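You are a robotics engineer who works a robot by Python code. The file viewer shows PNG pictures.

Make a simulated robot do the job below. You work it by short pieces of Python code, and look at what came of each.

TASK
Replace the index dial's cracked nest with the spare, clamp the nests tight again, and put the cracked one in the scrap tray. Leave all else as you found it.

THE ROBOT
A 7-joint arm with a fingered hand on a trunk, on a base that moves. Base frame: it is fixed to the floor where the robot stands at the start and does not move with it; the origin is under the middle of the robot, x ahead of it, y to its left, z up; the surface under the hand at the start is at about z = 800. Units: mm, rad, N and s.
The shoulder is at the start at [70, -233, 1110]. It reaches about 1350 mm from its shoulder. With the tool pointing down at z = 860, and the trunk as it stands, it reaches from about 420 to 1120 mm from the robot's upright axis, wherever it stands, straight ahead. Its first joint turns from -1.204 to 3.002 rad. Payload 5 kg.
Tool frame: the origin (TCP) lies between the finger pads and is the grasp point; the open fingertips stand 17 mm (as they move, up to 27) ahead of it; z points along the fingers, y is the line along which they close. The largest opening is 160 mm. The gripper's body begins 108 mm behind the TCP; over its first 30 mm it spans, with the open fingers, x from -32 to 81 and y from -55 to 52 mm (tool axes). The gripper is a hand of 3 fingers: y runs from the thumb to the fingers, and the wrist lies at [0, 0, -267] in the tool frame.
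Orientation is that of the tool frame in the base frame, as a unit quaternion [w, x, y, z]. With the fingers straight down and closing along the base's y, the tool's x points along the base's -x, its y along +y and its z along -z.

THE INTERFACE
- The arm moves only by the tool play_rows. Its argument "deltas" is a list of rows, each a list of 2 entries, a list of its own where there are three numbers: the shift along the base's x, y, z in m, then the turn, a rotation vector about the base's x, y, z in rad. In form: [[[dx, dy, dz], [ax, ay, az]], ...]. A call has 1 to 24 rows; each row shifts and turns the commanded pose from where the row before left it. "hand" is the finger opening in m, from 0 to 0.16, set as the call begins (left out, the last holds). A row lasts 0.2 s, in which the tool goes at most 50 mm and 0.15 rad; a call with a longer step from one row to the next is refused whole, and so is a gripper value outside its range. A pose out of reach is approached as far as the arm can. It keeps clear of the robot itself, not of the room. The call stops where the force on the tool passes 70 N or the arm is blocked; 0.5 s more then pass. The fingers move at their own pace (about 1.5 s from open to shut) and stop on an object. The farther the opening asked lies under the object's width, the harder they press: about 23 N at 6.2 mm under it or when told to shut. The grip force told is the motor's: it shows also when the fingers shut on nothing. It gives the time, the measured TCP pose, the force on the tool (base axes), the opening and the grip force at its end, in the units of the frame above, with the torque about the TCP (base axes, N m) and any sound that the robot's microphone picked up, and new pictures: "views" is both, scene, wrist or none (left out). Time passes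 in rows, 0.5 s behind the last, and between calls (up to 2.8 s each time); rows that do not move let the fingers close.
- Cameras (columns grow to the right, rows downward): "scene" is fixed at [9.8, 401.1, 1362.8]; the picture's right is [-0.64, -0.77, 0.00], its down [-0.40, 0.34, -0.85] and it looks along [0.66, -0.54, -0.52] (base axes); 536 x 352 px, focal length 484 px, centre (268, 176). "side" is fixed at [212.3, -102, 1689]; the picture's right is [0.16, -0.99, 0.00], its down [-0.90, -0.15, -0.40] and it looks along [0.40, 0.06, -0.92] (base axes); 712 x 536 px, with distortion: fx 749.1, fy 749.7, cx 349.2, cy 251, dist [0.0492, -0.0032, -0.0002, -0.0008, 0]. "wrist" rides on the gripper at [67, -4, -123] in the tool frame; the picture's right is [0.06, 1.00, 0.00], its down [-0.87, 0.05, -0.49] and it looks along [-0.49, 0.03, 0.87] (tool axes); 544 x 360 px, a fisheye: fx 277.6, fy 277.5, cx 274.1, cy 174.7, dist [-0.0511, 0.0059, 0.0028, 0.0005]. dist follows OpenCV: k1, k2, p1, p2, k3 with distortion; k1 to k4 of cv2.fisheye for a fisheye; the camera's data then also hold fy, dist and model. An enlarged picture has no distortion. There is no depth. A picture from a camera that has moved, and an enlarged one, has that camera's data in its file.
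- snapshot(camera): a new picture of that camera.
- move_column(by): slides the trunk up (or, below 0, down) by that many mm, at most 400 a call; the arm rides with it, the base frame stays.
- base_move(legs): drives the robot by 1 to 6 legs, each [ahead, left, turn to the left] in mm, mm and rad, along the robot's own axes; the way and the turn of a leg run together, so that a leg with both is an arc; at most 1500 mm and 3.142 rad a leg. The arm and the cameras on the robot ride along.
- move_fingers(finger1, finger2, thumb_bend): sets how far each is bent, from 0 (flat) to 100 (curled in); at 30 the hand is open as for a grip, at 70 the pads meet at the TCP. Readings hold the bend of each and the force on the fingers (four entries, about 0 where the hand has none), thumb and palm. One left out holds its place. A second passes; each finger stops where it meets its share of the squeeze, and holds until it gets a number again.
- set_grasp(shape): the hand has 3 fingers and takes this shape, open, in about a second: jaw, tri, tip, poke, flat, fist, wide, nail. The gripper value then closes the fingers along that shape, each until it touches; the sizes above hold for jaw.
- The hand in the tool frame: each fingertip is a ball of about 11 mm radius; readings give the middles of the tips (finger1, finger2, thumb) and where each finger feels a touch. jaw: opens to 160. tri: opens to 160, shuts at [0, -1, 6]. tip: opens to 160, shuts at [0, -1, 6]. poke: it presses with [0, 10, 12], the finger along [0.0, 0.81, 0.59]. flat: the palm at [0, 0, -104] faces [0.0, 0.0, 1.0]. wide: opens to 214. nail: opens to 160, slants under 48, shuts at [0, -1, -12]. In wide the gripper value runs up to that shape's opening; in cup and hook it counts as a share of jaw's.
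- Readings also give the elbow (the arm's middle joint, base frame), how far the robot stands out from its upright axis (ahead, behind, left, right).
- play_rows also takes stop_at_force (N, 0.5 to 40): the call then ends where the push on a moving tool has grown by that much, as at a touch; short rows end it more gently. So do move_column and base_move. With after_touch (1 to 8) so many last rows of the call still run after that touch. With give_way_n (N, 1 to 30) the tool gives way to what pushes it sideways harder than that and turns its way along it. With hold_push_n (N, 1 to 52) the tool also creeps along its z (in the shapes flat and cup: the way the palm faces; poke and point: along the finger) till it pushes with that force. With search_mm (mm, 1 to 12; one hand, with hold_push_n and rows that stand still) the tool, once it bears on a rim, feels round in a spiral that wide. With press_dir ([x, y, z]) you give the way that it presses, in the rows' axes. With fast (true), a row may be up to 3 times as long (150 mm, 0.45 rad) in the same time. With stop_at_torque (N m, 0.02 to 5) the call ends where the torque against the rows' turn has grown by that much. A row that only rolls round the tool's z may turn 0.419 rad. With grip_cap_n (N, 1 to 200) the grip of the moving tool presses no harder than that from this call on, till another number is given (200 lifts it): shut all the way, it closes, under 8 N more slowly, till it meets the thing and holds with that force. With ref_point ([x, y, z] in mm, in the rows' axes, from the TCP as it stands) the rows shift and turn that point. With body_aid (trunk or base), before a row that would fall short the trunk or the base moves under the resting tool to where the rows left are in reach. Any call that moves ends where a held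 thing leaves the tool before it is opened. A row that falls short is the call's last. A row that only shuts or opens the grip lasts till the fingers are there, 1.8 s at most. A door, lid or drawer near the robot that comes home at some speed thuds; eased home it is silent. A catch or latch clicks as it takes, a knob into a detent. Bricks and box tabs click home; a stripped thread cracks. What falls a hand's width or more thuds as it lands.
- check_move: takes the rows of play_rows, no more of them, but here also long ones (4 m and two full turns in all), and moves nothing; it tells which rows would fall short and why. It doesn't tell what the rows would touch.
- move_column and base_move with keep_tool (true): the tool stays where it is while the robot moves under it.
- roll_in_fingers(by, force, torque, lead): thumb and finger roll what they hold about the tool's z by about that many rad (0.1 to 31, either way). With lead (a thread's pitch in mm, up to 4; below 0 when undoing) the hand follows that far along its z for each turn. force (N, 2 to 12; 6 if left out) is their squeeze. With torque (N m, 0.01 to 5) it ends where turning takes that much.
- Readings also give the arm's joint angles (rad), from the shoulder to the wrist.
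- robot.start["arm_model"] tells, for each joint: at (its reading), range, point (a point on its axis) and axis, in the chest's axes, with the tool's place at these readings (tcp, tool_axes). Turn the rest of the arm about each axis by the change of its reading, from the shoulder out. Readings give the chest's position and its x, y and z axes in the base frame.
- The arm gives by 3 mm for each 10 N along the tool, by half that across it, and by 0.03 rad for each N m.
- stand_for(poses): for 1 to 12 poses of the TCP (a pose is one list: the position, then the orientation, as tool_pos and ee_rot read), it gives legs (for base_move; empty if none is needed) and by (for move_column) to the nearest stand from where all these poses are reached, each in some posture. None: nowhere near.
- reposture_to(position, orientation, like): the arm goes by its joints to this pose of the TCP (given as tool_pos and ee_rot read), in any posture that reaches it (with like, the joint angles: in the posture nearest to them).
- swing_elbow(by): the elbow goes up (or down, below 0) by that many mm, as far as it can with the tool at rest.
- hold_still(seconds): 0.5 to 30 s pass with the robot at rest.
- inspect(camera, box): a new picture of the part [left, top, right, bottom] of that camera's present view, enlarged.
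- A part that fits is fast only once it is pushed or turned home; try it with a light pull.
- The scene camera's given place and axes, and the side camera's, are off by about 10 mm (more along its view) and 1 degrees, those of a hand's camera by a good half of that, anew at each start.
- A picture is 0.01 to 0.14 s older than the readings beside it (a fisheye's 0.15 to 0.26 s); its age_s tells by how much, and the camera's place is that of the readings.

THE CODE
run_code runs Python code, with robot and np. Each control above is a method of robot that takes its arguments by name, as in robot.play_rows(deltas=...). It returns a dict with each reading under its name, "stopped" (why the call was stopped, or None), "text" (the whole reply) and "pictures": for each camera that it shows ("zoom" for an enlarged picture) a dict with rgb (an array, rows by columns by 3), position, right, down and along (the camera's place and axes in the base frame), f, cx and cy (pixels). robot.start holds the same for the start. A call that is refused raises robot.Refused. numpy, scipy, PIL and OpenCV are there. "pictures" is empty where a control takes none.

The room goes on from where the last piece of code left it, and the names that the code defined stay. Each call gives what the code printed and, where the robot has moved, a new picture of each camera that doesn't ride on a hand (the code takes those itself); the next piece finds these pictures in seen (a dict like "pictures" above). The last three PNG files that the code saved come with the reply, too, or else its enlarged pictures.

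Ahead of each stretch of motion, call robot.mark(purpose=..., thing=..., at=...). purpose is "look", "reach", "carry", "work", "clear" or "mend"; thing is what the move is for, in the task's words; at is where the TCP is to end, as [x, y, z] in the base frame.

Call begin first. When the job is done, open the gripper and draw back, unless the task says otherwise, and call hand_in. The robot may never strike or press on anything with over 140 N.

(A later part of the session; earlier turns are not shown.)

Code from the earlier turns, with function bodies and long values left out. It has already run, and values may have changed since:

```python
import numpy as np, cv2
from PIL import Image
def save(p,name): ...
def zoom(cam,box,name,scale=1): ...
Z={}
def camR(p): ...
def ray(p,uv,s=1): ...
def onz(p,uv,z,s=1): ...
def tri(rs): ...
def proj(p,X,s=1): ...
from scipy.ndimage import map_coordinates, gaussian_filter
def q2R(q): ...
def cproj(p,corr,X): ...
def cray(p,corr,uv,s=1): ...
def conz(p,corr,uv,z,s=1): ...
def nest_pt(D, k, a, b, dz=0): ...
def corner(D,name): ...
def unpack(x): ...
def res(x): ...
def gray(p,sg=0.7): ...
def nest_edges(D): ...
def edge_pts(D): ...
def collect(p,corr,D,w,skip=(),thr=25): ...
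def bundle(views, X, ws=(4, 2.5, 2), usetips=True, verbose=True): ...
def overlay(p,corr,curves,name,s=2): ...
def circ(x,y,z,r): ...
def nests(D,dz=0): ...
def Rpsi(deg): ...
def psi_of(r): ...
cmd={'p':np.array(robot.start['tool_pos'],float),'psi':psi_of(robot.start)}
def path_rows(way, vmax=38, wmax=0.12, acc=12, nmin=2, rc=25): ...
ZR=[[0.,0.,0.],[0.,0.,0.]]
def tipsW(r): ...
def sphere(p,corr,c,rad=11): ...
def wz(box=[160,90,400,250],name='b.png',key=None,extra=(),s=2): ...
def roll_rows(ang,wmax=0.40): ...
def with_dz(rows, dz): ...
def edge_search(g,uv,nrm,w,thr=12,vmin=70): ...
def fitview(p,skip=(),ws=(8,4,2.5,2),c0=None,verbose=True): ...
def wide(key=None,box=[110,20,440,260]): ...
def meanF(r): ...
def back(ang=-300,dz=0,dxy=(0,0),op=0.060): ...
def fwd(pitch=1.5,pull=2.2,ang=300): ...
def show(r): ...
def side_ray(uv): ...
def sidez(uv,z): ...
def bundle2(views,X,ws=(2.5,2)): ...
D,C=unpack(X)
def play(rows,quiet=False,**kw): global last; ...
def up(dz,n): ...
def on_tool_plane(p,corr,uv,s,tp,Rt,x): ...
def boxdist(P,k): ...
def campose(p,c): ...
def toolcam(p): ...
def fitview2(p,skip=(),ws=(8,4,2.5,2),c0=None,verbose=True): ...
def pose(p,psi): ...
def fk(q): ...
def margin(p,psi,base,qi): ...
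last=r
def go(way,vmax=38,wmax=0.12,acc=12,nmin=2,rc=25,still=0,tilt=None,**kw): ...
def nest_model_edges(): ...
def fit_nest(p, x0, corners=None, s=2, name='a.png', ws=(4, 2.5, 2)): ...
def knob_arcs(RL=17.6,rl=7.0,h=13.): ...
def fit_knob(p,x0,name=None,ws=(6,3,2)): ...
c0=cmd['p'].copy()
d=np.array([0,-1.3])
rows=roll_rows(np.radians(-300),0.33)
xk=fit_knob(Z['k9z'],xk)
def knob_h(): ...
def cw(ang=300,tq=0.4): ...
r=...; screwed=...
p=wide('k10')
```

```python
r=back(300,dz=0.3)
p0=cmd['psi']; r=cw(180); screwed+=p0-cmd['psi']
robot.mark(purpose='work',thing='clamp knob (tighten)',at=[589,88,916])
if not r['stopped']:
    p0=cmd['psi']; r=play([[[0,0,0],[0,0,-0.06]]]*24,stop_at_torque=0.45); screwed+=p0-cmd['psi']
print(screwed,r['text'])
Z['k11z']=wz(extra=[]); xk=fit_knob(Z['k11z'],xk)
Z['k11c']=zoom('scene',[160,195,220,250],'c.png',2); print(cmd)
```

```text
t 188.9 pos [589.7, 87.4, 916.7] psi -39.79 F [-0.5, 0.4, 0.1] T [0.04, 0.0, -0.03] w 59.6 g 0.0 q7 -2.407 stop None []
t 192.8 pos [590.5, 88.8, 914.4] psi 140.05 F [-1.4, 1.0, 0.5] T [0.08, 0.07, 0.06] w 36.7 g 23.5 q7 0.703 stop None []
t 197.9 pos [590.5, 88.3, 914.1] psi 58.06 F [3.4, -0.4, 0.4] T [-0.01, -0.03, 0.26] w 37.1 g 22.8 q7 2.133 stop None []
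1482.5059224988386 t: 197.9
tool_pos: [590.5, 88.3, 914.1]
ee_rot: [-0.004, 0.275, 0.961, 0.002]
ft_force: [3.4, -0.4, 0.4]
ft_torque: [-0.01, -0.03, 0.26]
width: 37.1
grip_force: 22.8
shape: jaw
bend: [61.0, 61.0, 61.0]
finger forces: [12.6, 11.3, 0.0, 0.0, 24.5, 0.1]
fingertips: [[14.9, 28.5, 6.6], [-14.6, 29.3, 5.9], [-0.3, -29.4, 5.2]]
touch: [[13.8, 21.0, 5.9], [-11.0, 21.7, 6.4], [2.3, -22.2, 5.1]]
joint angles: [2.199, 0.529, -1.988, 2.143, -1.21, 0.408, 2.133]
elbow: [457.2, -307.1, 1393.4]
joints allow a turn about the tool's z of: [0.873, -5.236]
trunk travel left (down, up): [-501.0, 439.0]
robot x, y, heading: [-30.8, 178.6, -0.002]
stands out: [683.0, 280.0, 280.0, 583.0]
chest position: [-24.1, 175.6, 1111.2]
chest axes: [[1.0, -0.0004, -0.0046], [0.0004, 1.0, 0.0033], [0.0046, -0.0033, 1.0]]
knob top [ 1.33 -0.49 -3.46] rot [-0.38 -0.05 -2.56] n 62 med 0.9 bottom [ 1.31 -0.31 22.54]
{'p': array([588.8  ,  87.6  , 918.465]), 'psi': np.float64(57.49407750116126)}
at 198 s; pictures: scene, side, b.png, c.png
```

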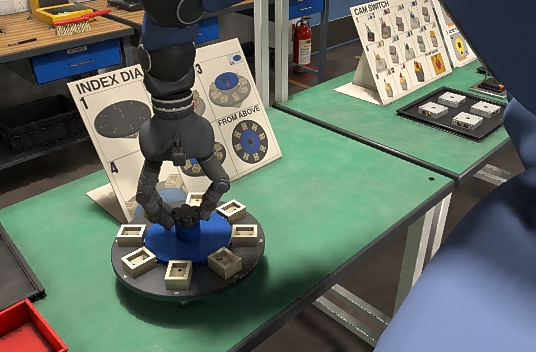

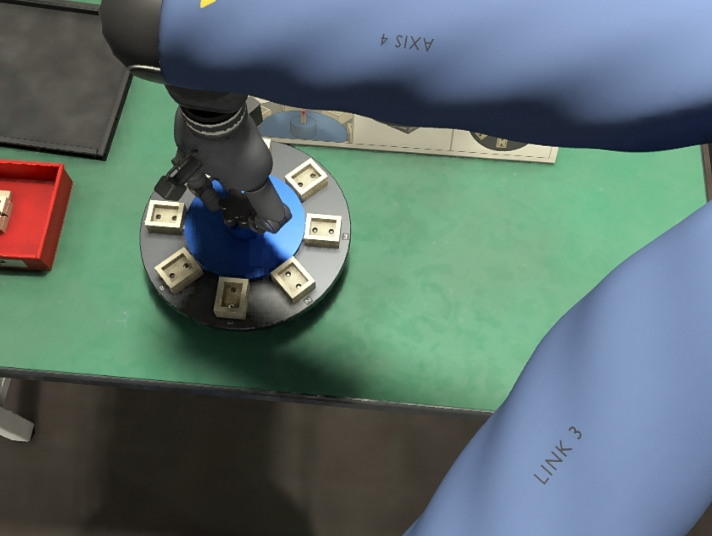

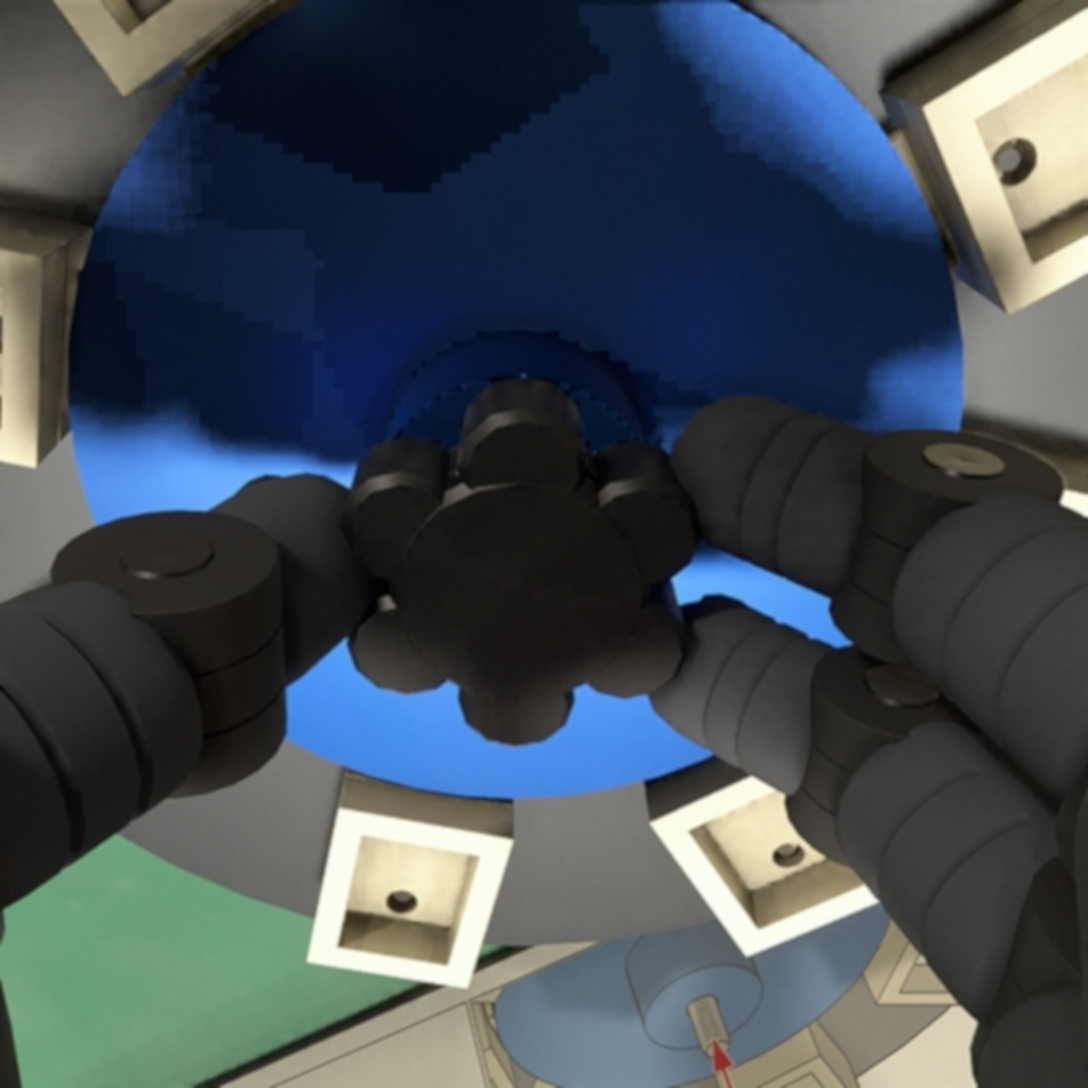

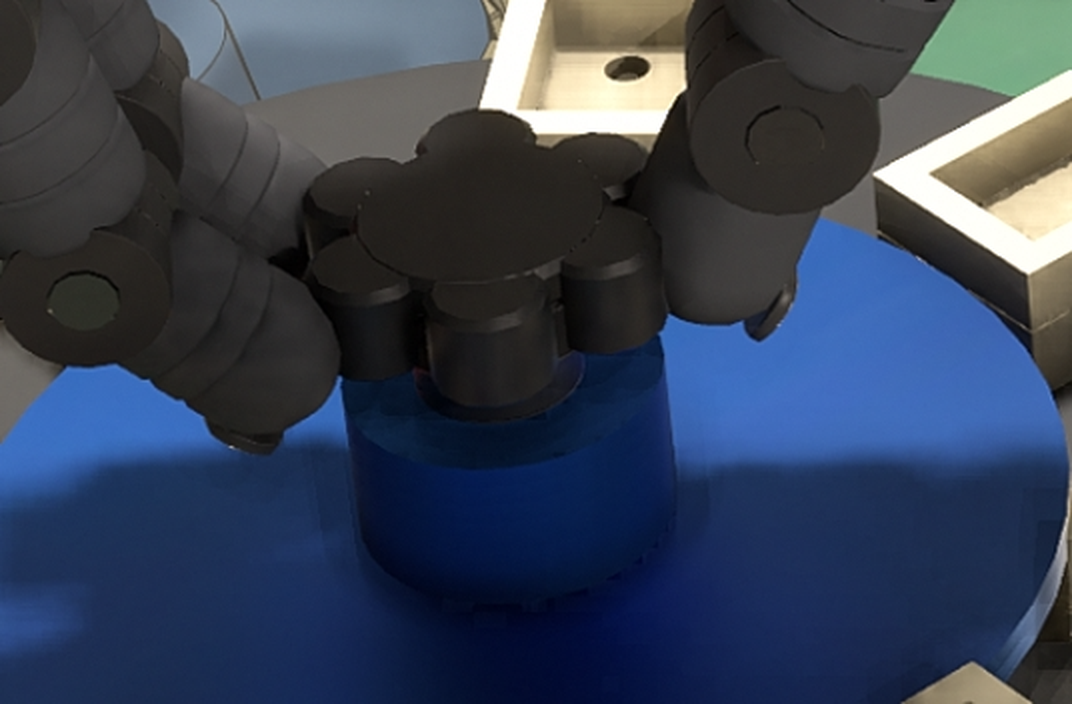

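```python
for i in range(4):
    r=play([[[0,0,0],[0,0,-0.0125]]]*2+[ZR],stop_at_torque=0.5)
    if r['stopped'] or r['ft_torque'][2]>0.62: break
print(r['text'][:200],r['finger forces'])
Z['k12z']=wz(extra=[]); xk=fit_knob(Z['k12z'],xk)
Z['k12c']=zoom('scene',[160,195,220,250],'c.png',2); print(cmd)
```

```text
t 198.7 pos [590.5, 88.4, 914.1] psi 56.54 F [3.2, -2.0, 0.0] T [0.0, -0.03, 0.24] w 37.0 g 23.0 q7 2.161 stop None []
t 199.4 pos [590.5, 88.3, 914.1] psi 55.31 F [2.8, -2.8, 0.1] T [0.01, -0.01, 0.26] w 37.0 g 22.8 q7 2.18 stop None []
t 200.1 pos [590.5, 88.3, 914.0] psi 53.75 F [3.0, -2.4, -0.2] T [0.03, -0.02, 0.29] w 37.0 g 23.0 q7 2.206 stop None []
t 200.9 pos [590.5, 88.3, 914.0] psi 52.08 F [3.5, -3.0, -0.3] T [-0.02, -0.01, 0.3] w 37.0 g 23.0 q7 2.238 stop None []
t: 200.9
tool_pos: [590.5, 88.3, 914.0]
ee_rot: [-0.001, 0.325, 0.946, 0.001]
ft_force: [3.5, -3.0, -0.3]
ft_torque: [-0.02, -0.01, 0.3]
width: 37.0
grip_force: 23.0
shape: jaw
bend: [61.0, 61.0, 61.0 [12.5, 11.0, 0.1, 0.1, 25.9, 0.0]
knob top [ 1.51 -0.04 -4.18] rot [-0.33  1.03 -2.44] n 58 med 0.82 bottom [ 1.98  0.1  21.82]
{'p': array([588.8  ,  87.6  , 918.465]), 'psi': np.float64(51.764499549853014)}
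at 201 s; pictures: scene, side, b.png, c.png
```

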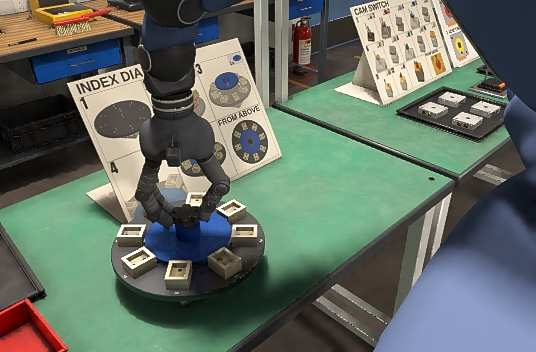

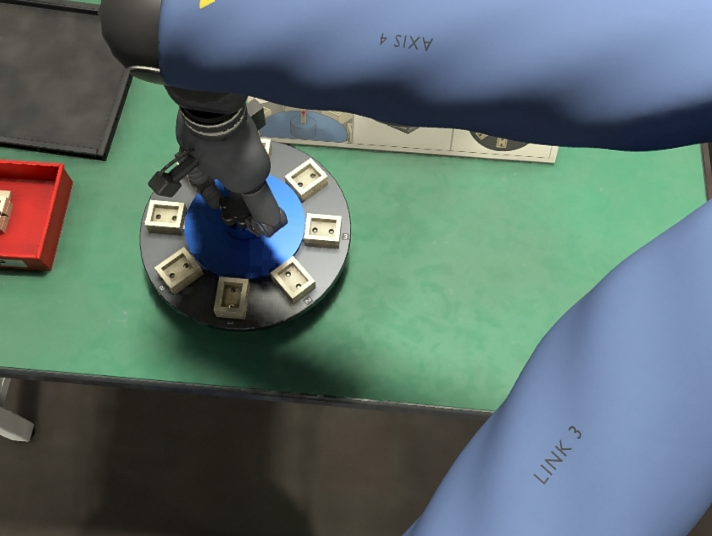

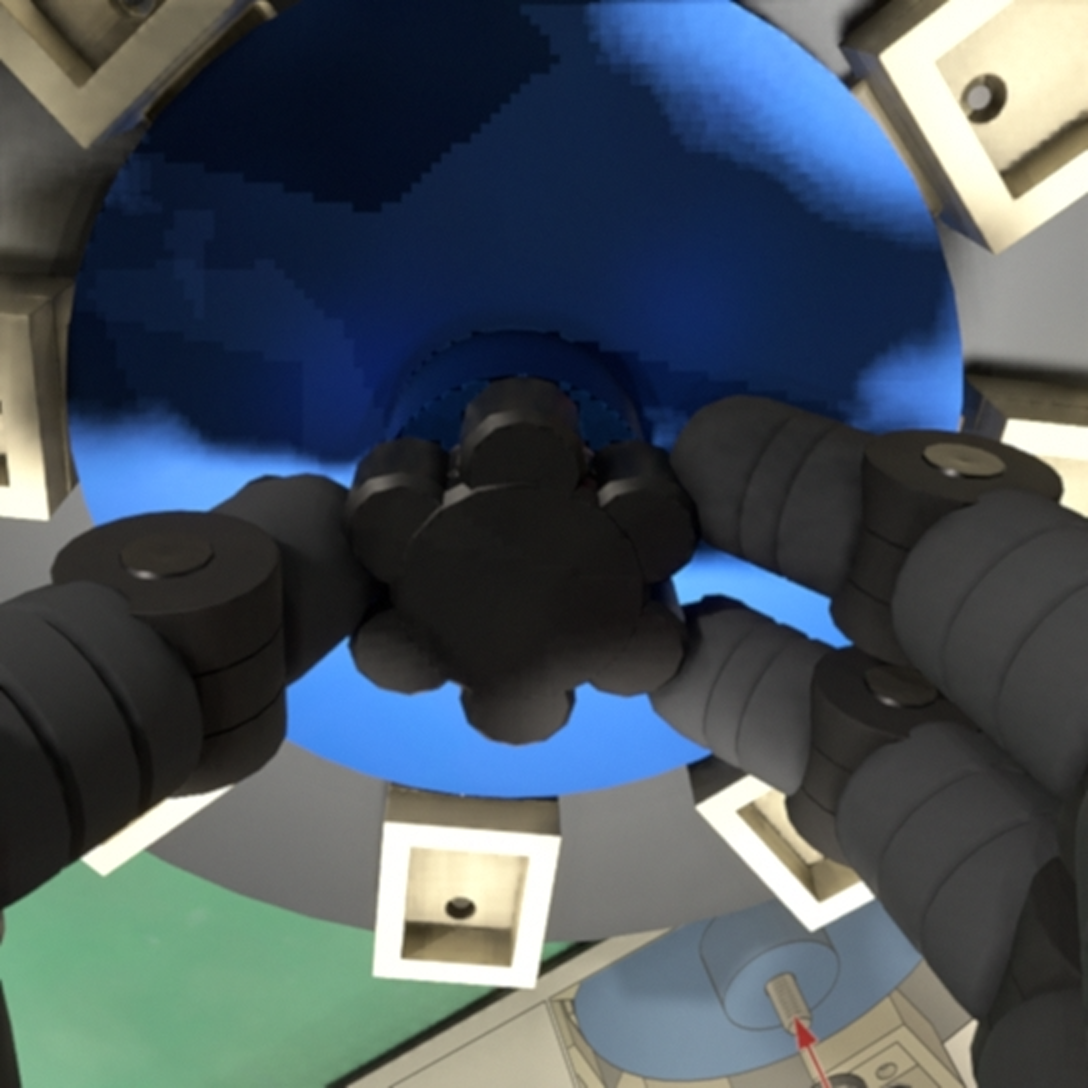

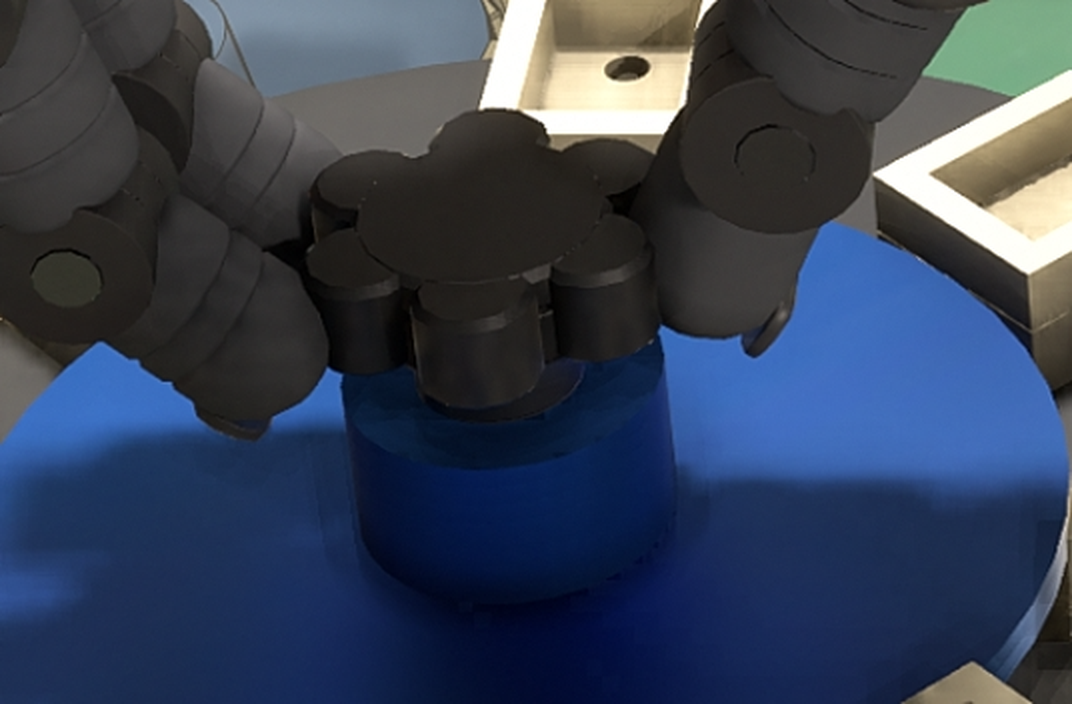

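```python
def knob_scene(p,z0,ph0,name=None,free=False):
    g=np.log(gaussian_filter(p['rgb'].astype(float),(0.6,0.6,0))+15); cs=C['scene']
    # front edge of the round cap (dark line), as a height on the stud's axis
    a=np.radians(np.linspace(140-40,140+40,41)); best=[]
    zs=np.arange(z0-1.2,z0+1.2,0.02); G=g.mean(2)
    for z in zs:
        uv=cproj(p,cs,np.c_[D[0]+15.75*np.cos(a),D[1]+15.75*np.sin(a),np.full(len(a),z)])
        f=lambda dv: map_coordinates(G,[uv[:,1]-.5+dv,uv[:,0]-.5],order=3)
        best.append(np.mean(f(0)-f(-2)))
    return zs[np.argmin(best)]
for k,z in [('c2',917.3),('kc3',918.5),('k9c',922.3),('k10c',918.2),('k11c',917.3),('k12c',917.3)]: print(k,knob_scene(Z[k],z,0).round(2))
im=np.concatenate([Z[k]['rgb'][115:225,190:300] for k in ('c2','k12c')],1).astype(float)
Image.fromarray(np.clip(im*2.5,0,255).astype(np.uint8)).resize((1320,660),Image.BICUBIC).save('a.png')
```

```text
c2 917.62
kc3 918.88
k9c 921.74
k10c 917.48
k11c 916.88
k12c 916.84
at 201 s; pictures: a.png
```

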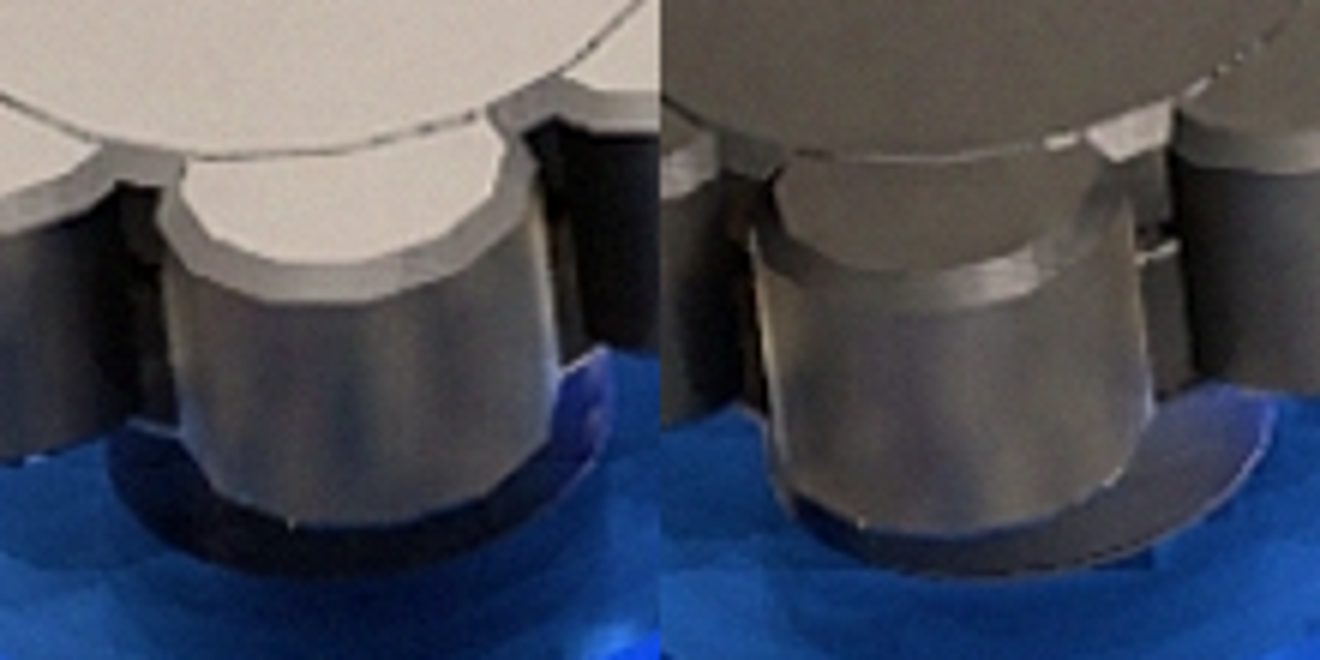

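```python
r=play([[[0,0,0],[0,0,-0.05]]]*5+[ZR],stop_at_torque=0.3)
if not r['stopped'] and r['ft_torque'][2]>0.33 and r['ft_torque'][2]<0.55:
    r=play([[[0,0,0],[0,0,-0.05]]]*5+[ZR],stop_at_torque=max(0.1,0.66-r['ft_torque'][2]))
print(r['text'])
Z['k13z']=wz(extra=[]); xk=fit_knob(Z['k13z'],xk)
Z['k13c']=zoom('scene',[160,195,220,250],'c.png',2); print(cmd)
```

```text
t 202.3 pos [589.1, 87.2, 915.0] psi 38.56 F [3.4, -0.9, 0.1] T [0.01, -0.05, 0.52] w 36.7 g 22.8 q7 2.473 stop None []
t 203.7 pos [589.2, 86.9, 914.7] psi 28.56 F [1.4, 1.2, 0.4] T [0.03, 0.01, 0.45] w 36.7 g 22.8 q7 2.641 stop stopped in row 5: the torque grew by the amount asked; the commanded pose is now the measured one []
t: 203.7
tool_pos: [589.2, 86.9, 914.7]
ee_rot: [-0.005, 0.511, 0.86, 0.001]
ft_force: [1.4, 1.2, 0.4]
ft_torque: [0.03, 0.01, 0.45]
width: 36.7
grip_force: 22.8
shape: jaw
bend: [61.0, 61.0, 61.0]
finger forces: [14.6, 10.1, 0.0, 0.0, 23.1, 0.0]
fingertips: [[14.9, 28.5, 6.6], [-14.6, 29.3, 5.9], [-0.5, -29.9, 5.5]]
touch: [[12.7, 23.1, 6.0], [-10.3, 22.9, 6.0], [4.3, -22.3, 5.0]]
joint angles: [2.18, 0.538, -1.965, 2.142, -1.23, 0.401, 2.641]
elbow: [460.8, -310.7, 1383.4]
joints allow a turn about the tool's z of: [0.349, -5.76]
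trunk travel left (down, up): [-501.0, 439.0]
robot x, y, heading: [-30.8, 178.7, -0.002]
stands out: [700.0, 280.0, 280.0, 586.0]
chest position: [-25.2, 176.5, 1110.6]
chest axes: [[1.0, -0.0002, -0.0043], [0.0002, 1.0, 0.0032], [0.0043, -0.0032, 1.0]]
stopped in row 5: the torque grew by the amount asked; the commanded pose is now the measured one
knob top [ 2.12 -0.22 -3.79] rot [-1.4  -0.52 -4.3 ] n 63 med 0.75 bottom [ 1.9   0.43 22.2 ]
{'p': array([588.8  ,  87.6  , 918.465]), 'psi': np.float64(28.56455176354713)}
at 204 s; pictures: scene, side, b.png, c.png
```

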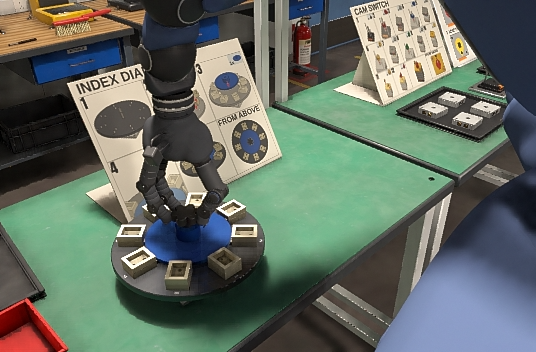

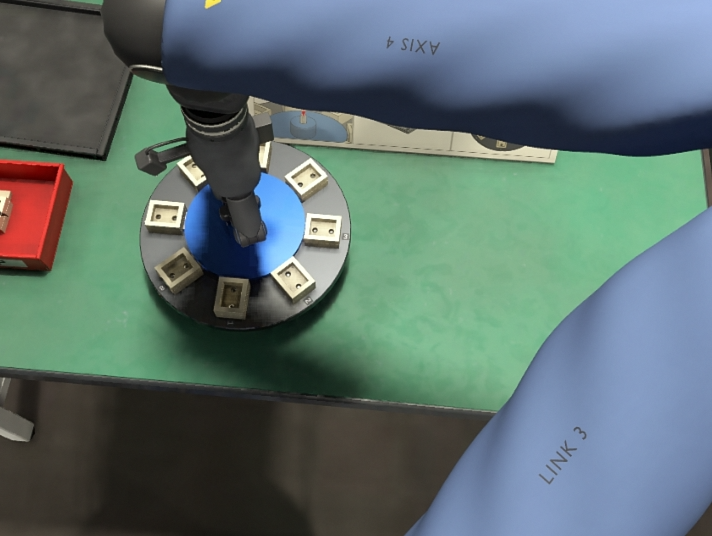

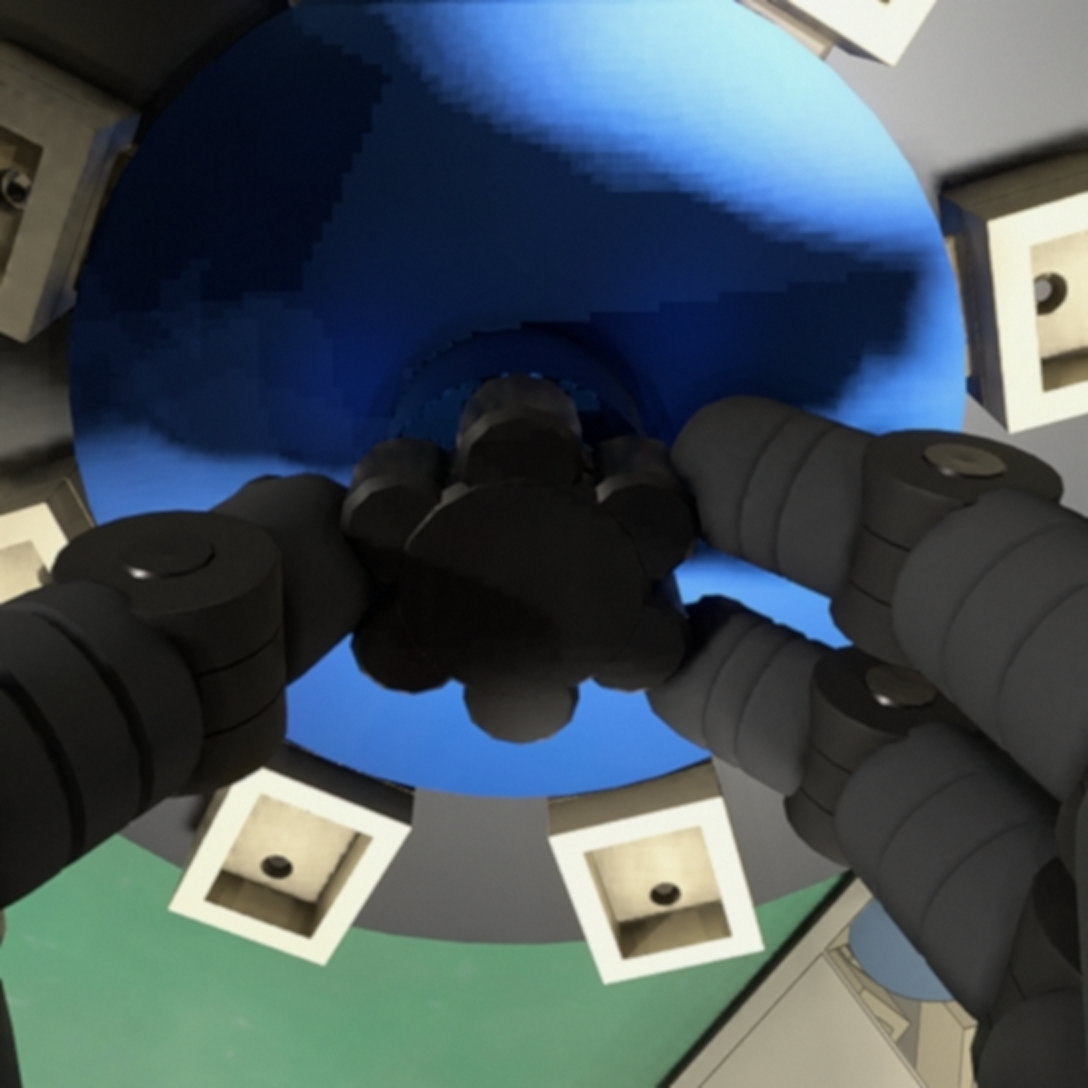

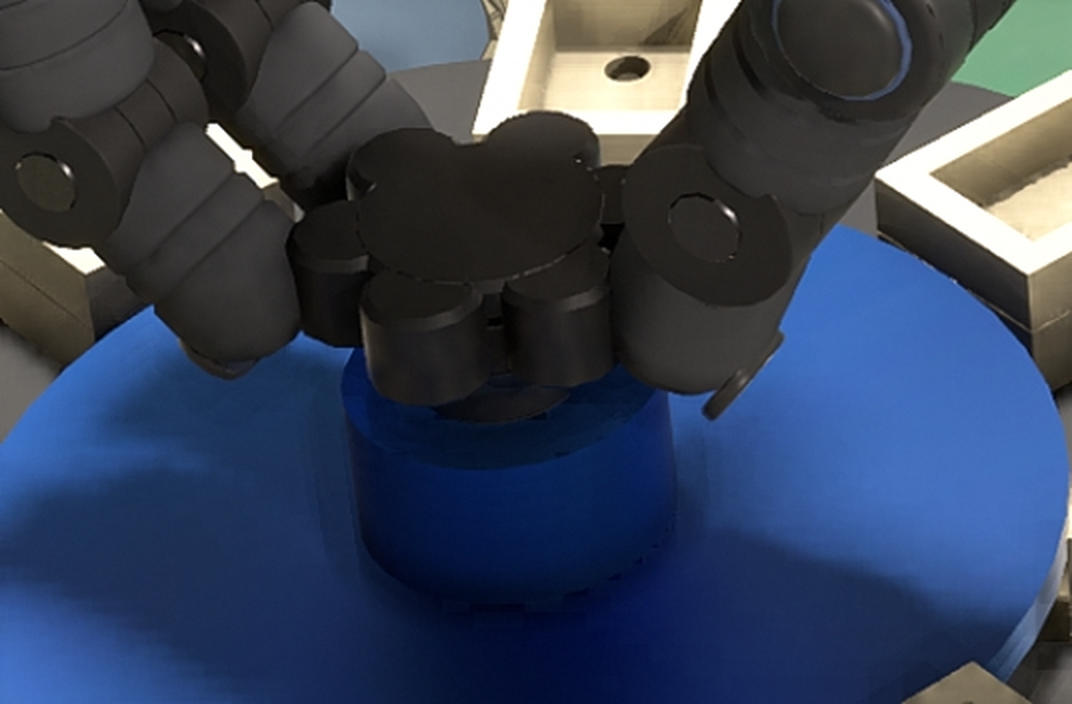

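```python
cmd['p']=np.array(last['tool_pos'],float); c=cmd['p'].copy()
robot.mark(purpose='clear',thing='clamp knob',at=[590,-90,1020])
rows=[ZR]+path_rows([(c[0],c[1],1000,cmd['psi']+4),(590,-90,1020,60)],36,0.12,9,2,25)
t=robot.check_move(deltas=rows)['text']; print(t); assert 'every row' in t
r=play(rows,hand=0.09)
Z['fs']=zoom('side',[0,120,370,340],'a.png',1.5)
Z['fc']=zoom('scene',[105,185,272,305],'b.png',2)
overlay(Z['fc'],C['scene'],nests(D)+[circ(D[0],D[1],D[2]-8,73)],'b.png')
Z['fk']=zoom('scene',[160,195,220,250],'c.png',2)
```

```text
every row is in reach
fingertips at the last pose, as now bent (base frame): [[591.0, -57.0, 1014.0], [617.0, -72.0, 1014.0], [574.0, -115.0, 1015.0]]
t 207.8 pos [588.2, -90.5, 1021.9] psi 59.04 F [-0.3, 0.8, 0.4] T [0.0, 0.0, -0.01] w 89.4 g 0.1 q7 1.761 stop None []
at 208 s; pictures: scene, side, a.png, b.png, c.png
```

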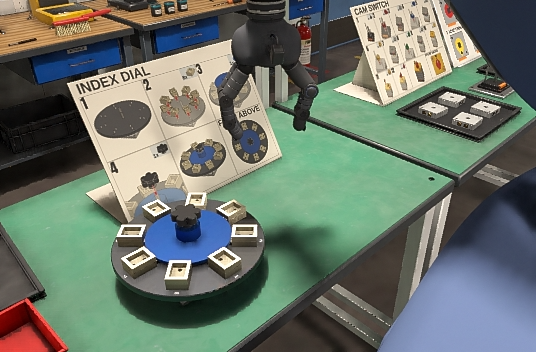

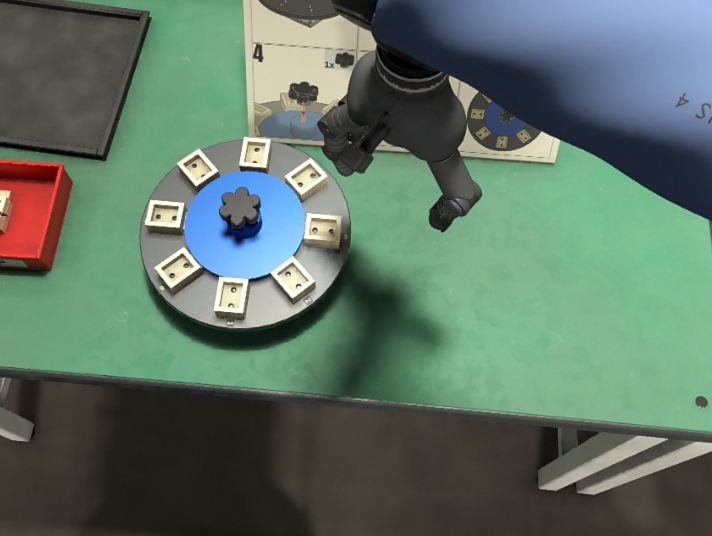

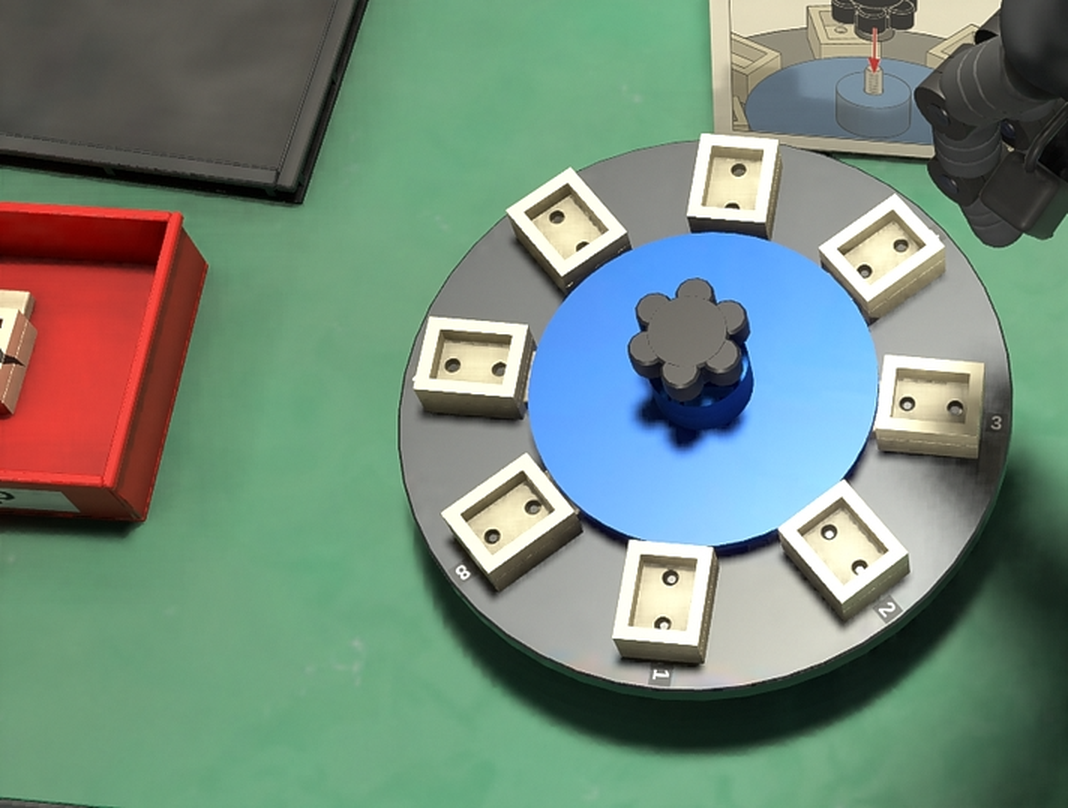

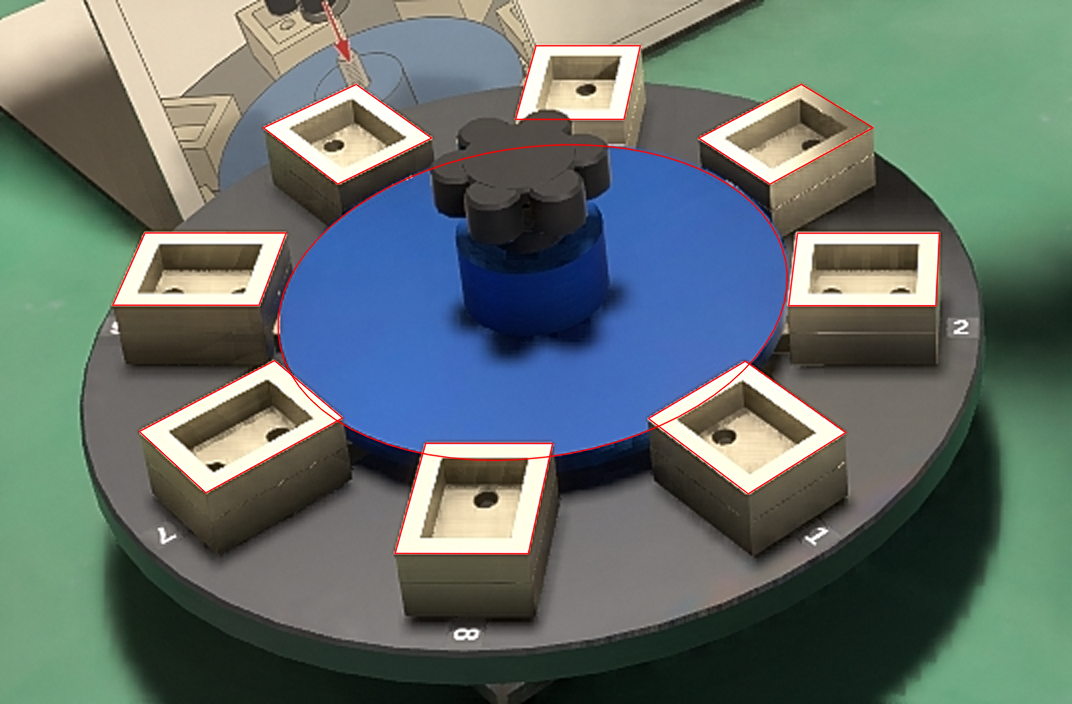

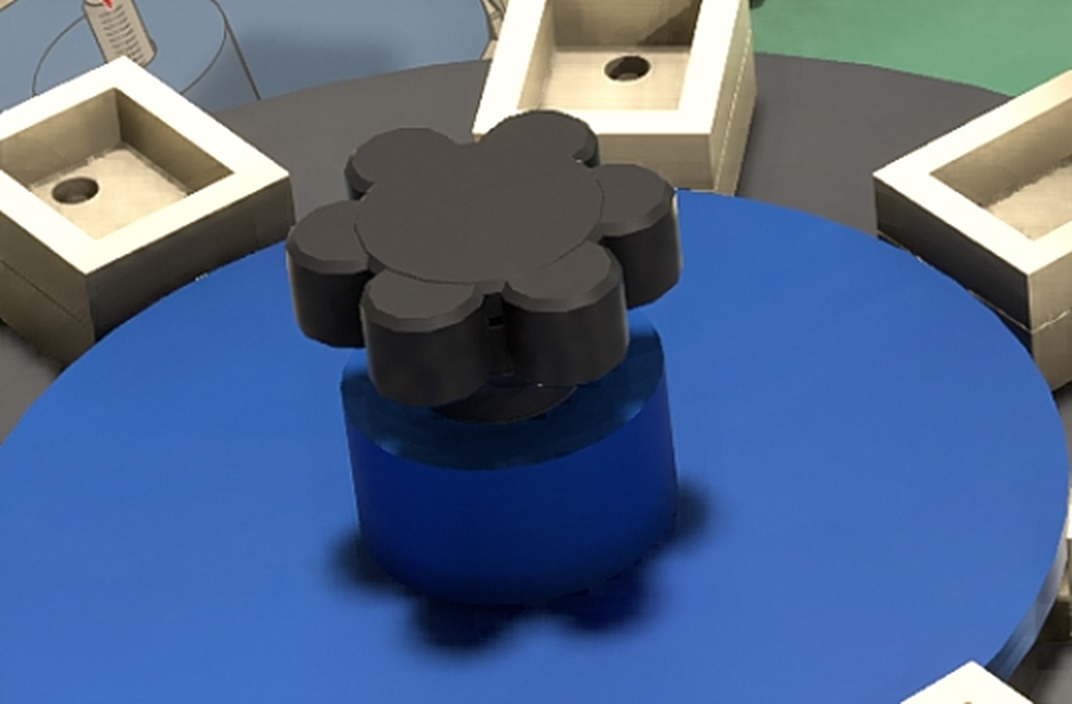

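Request:
hand_in()

```text
Handed in.
```

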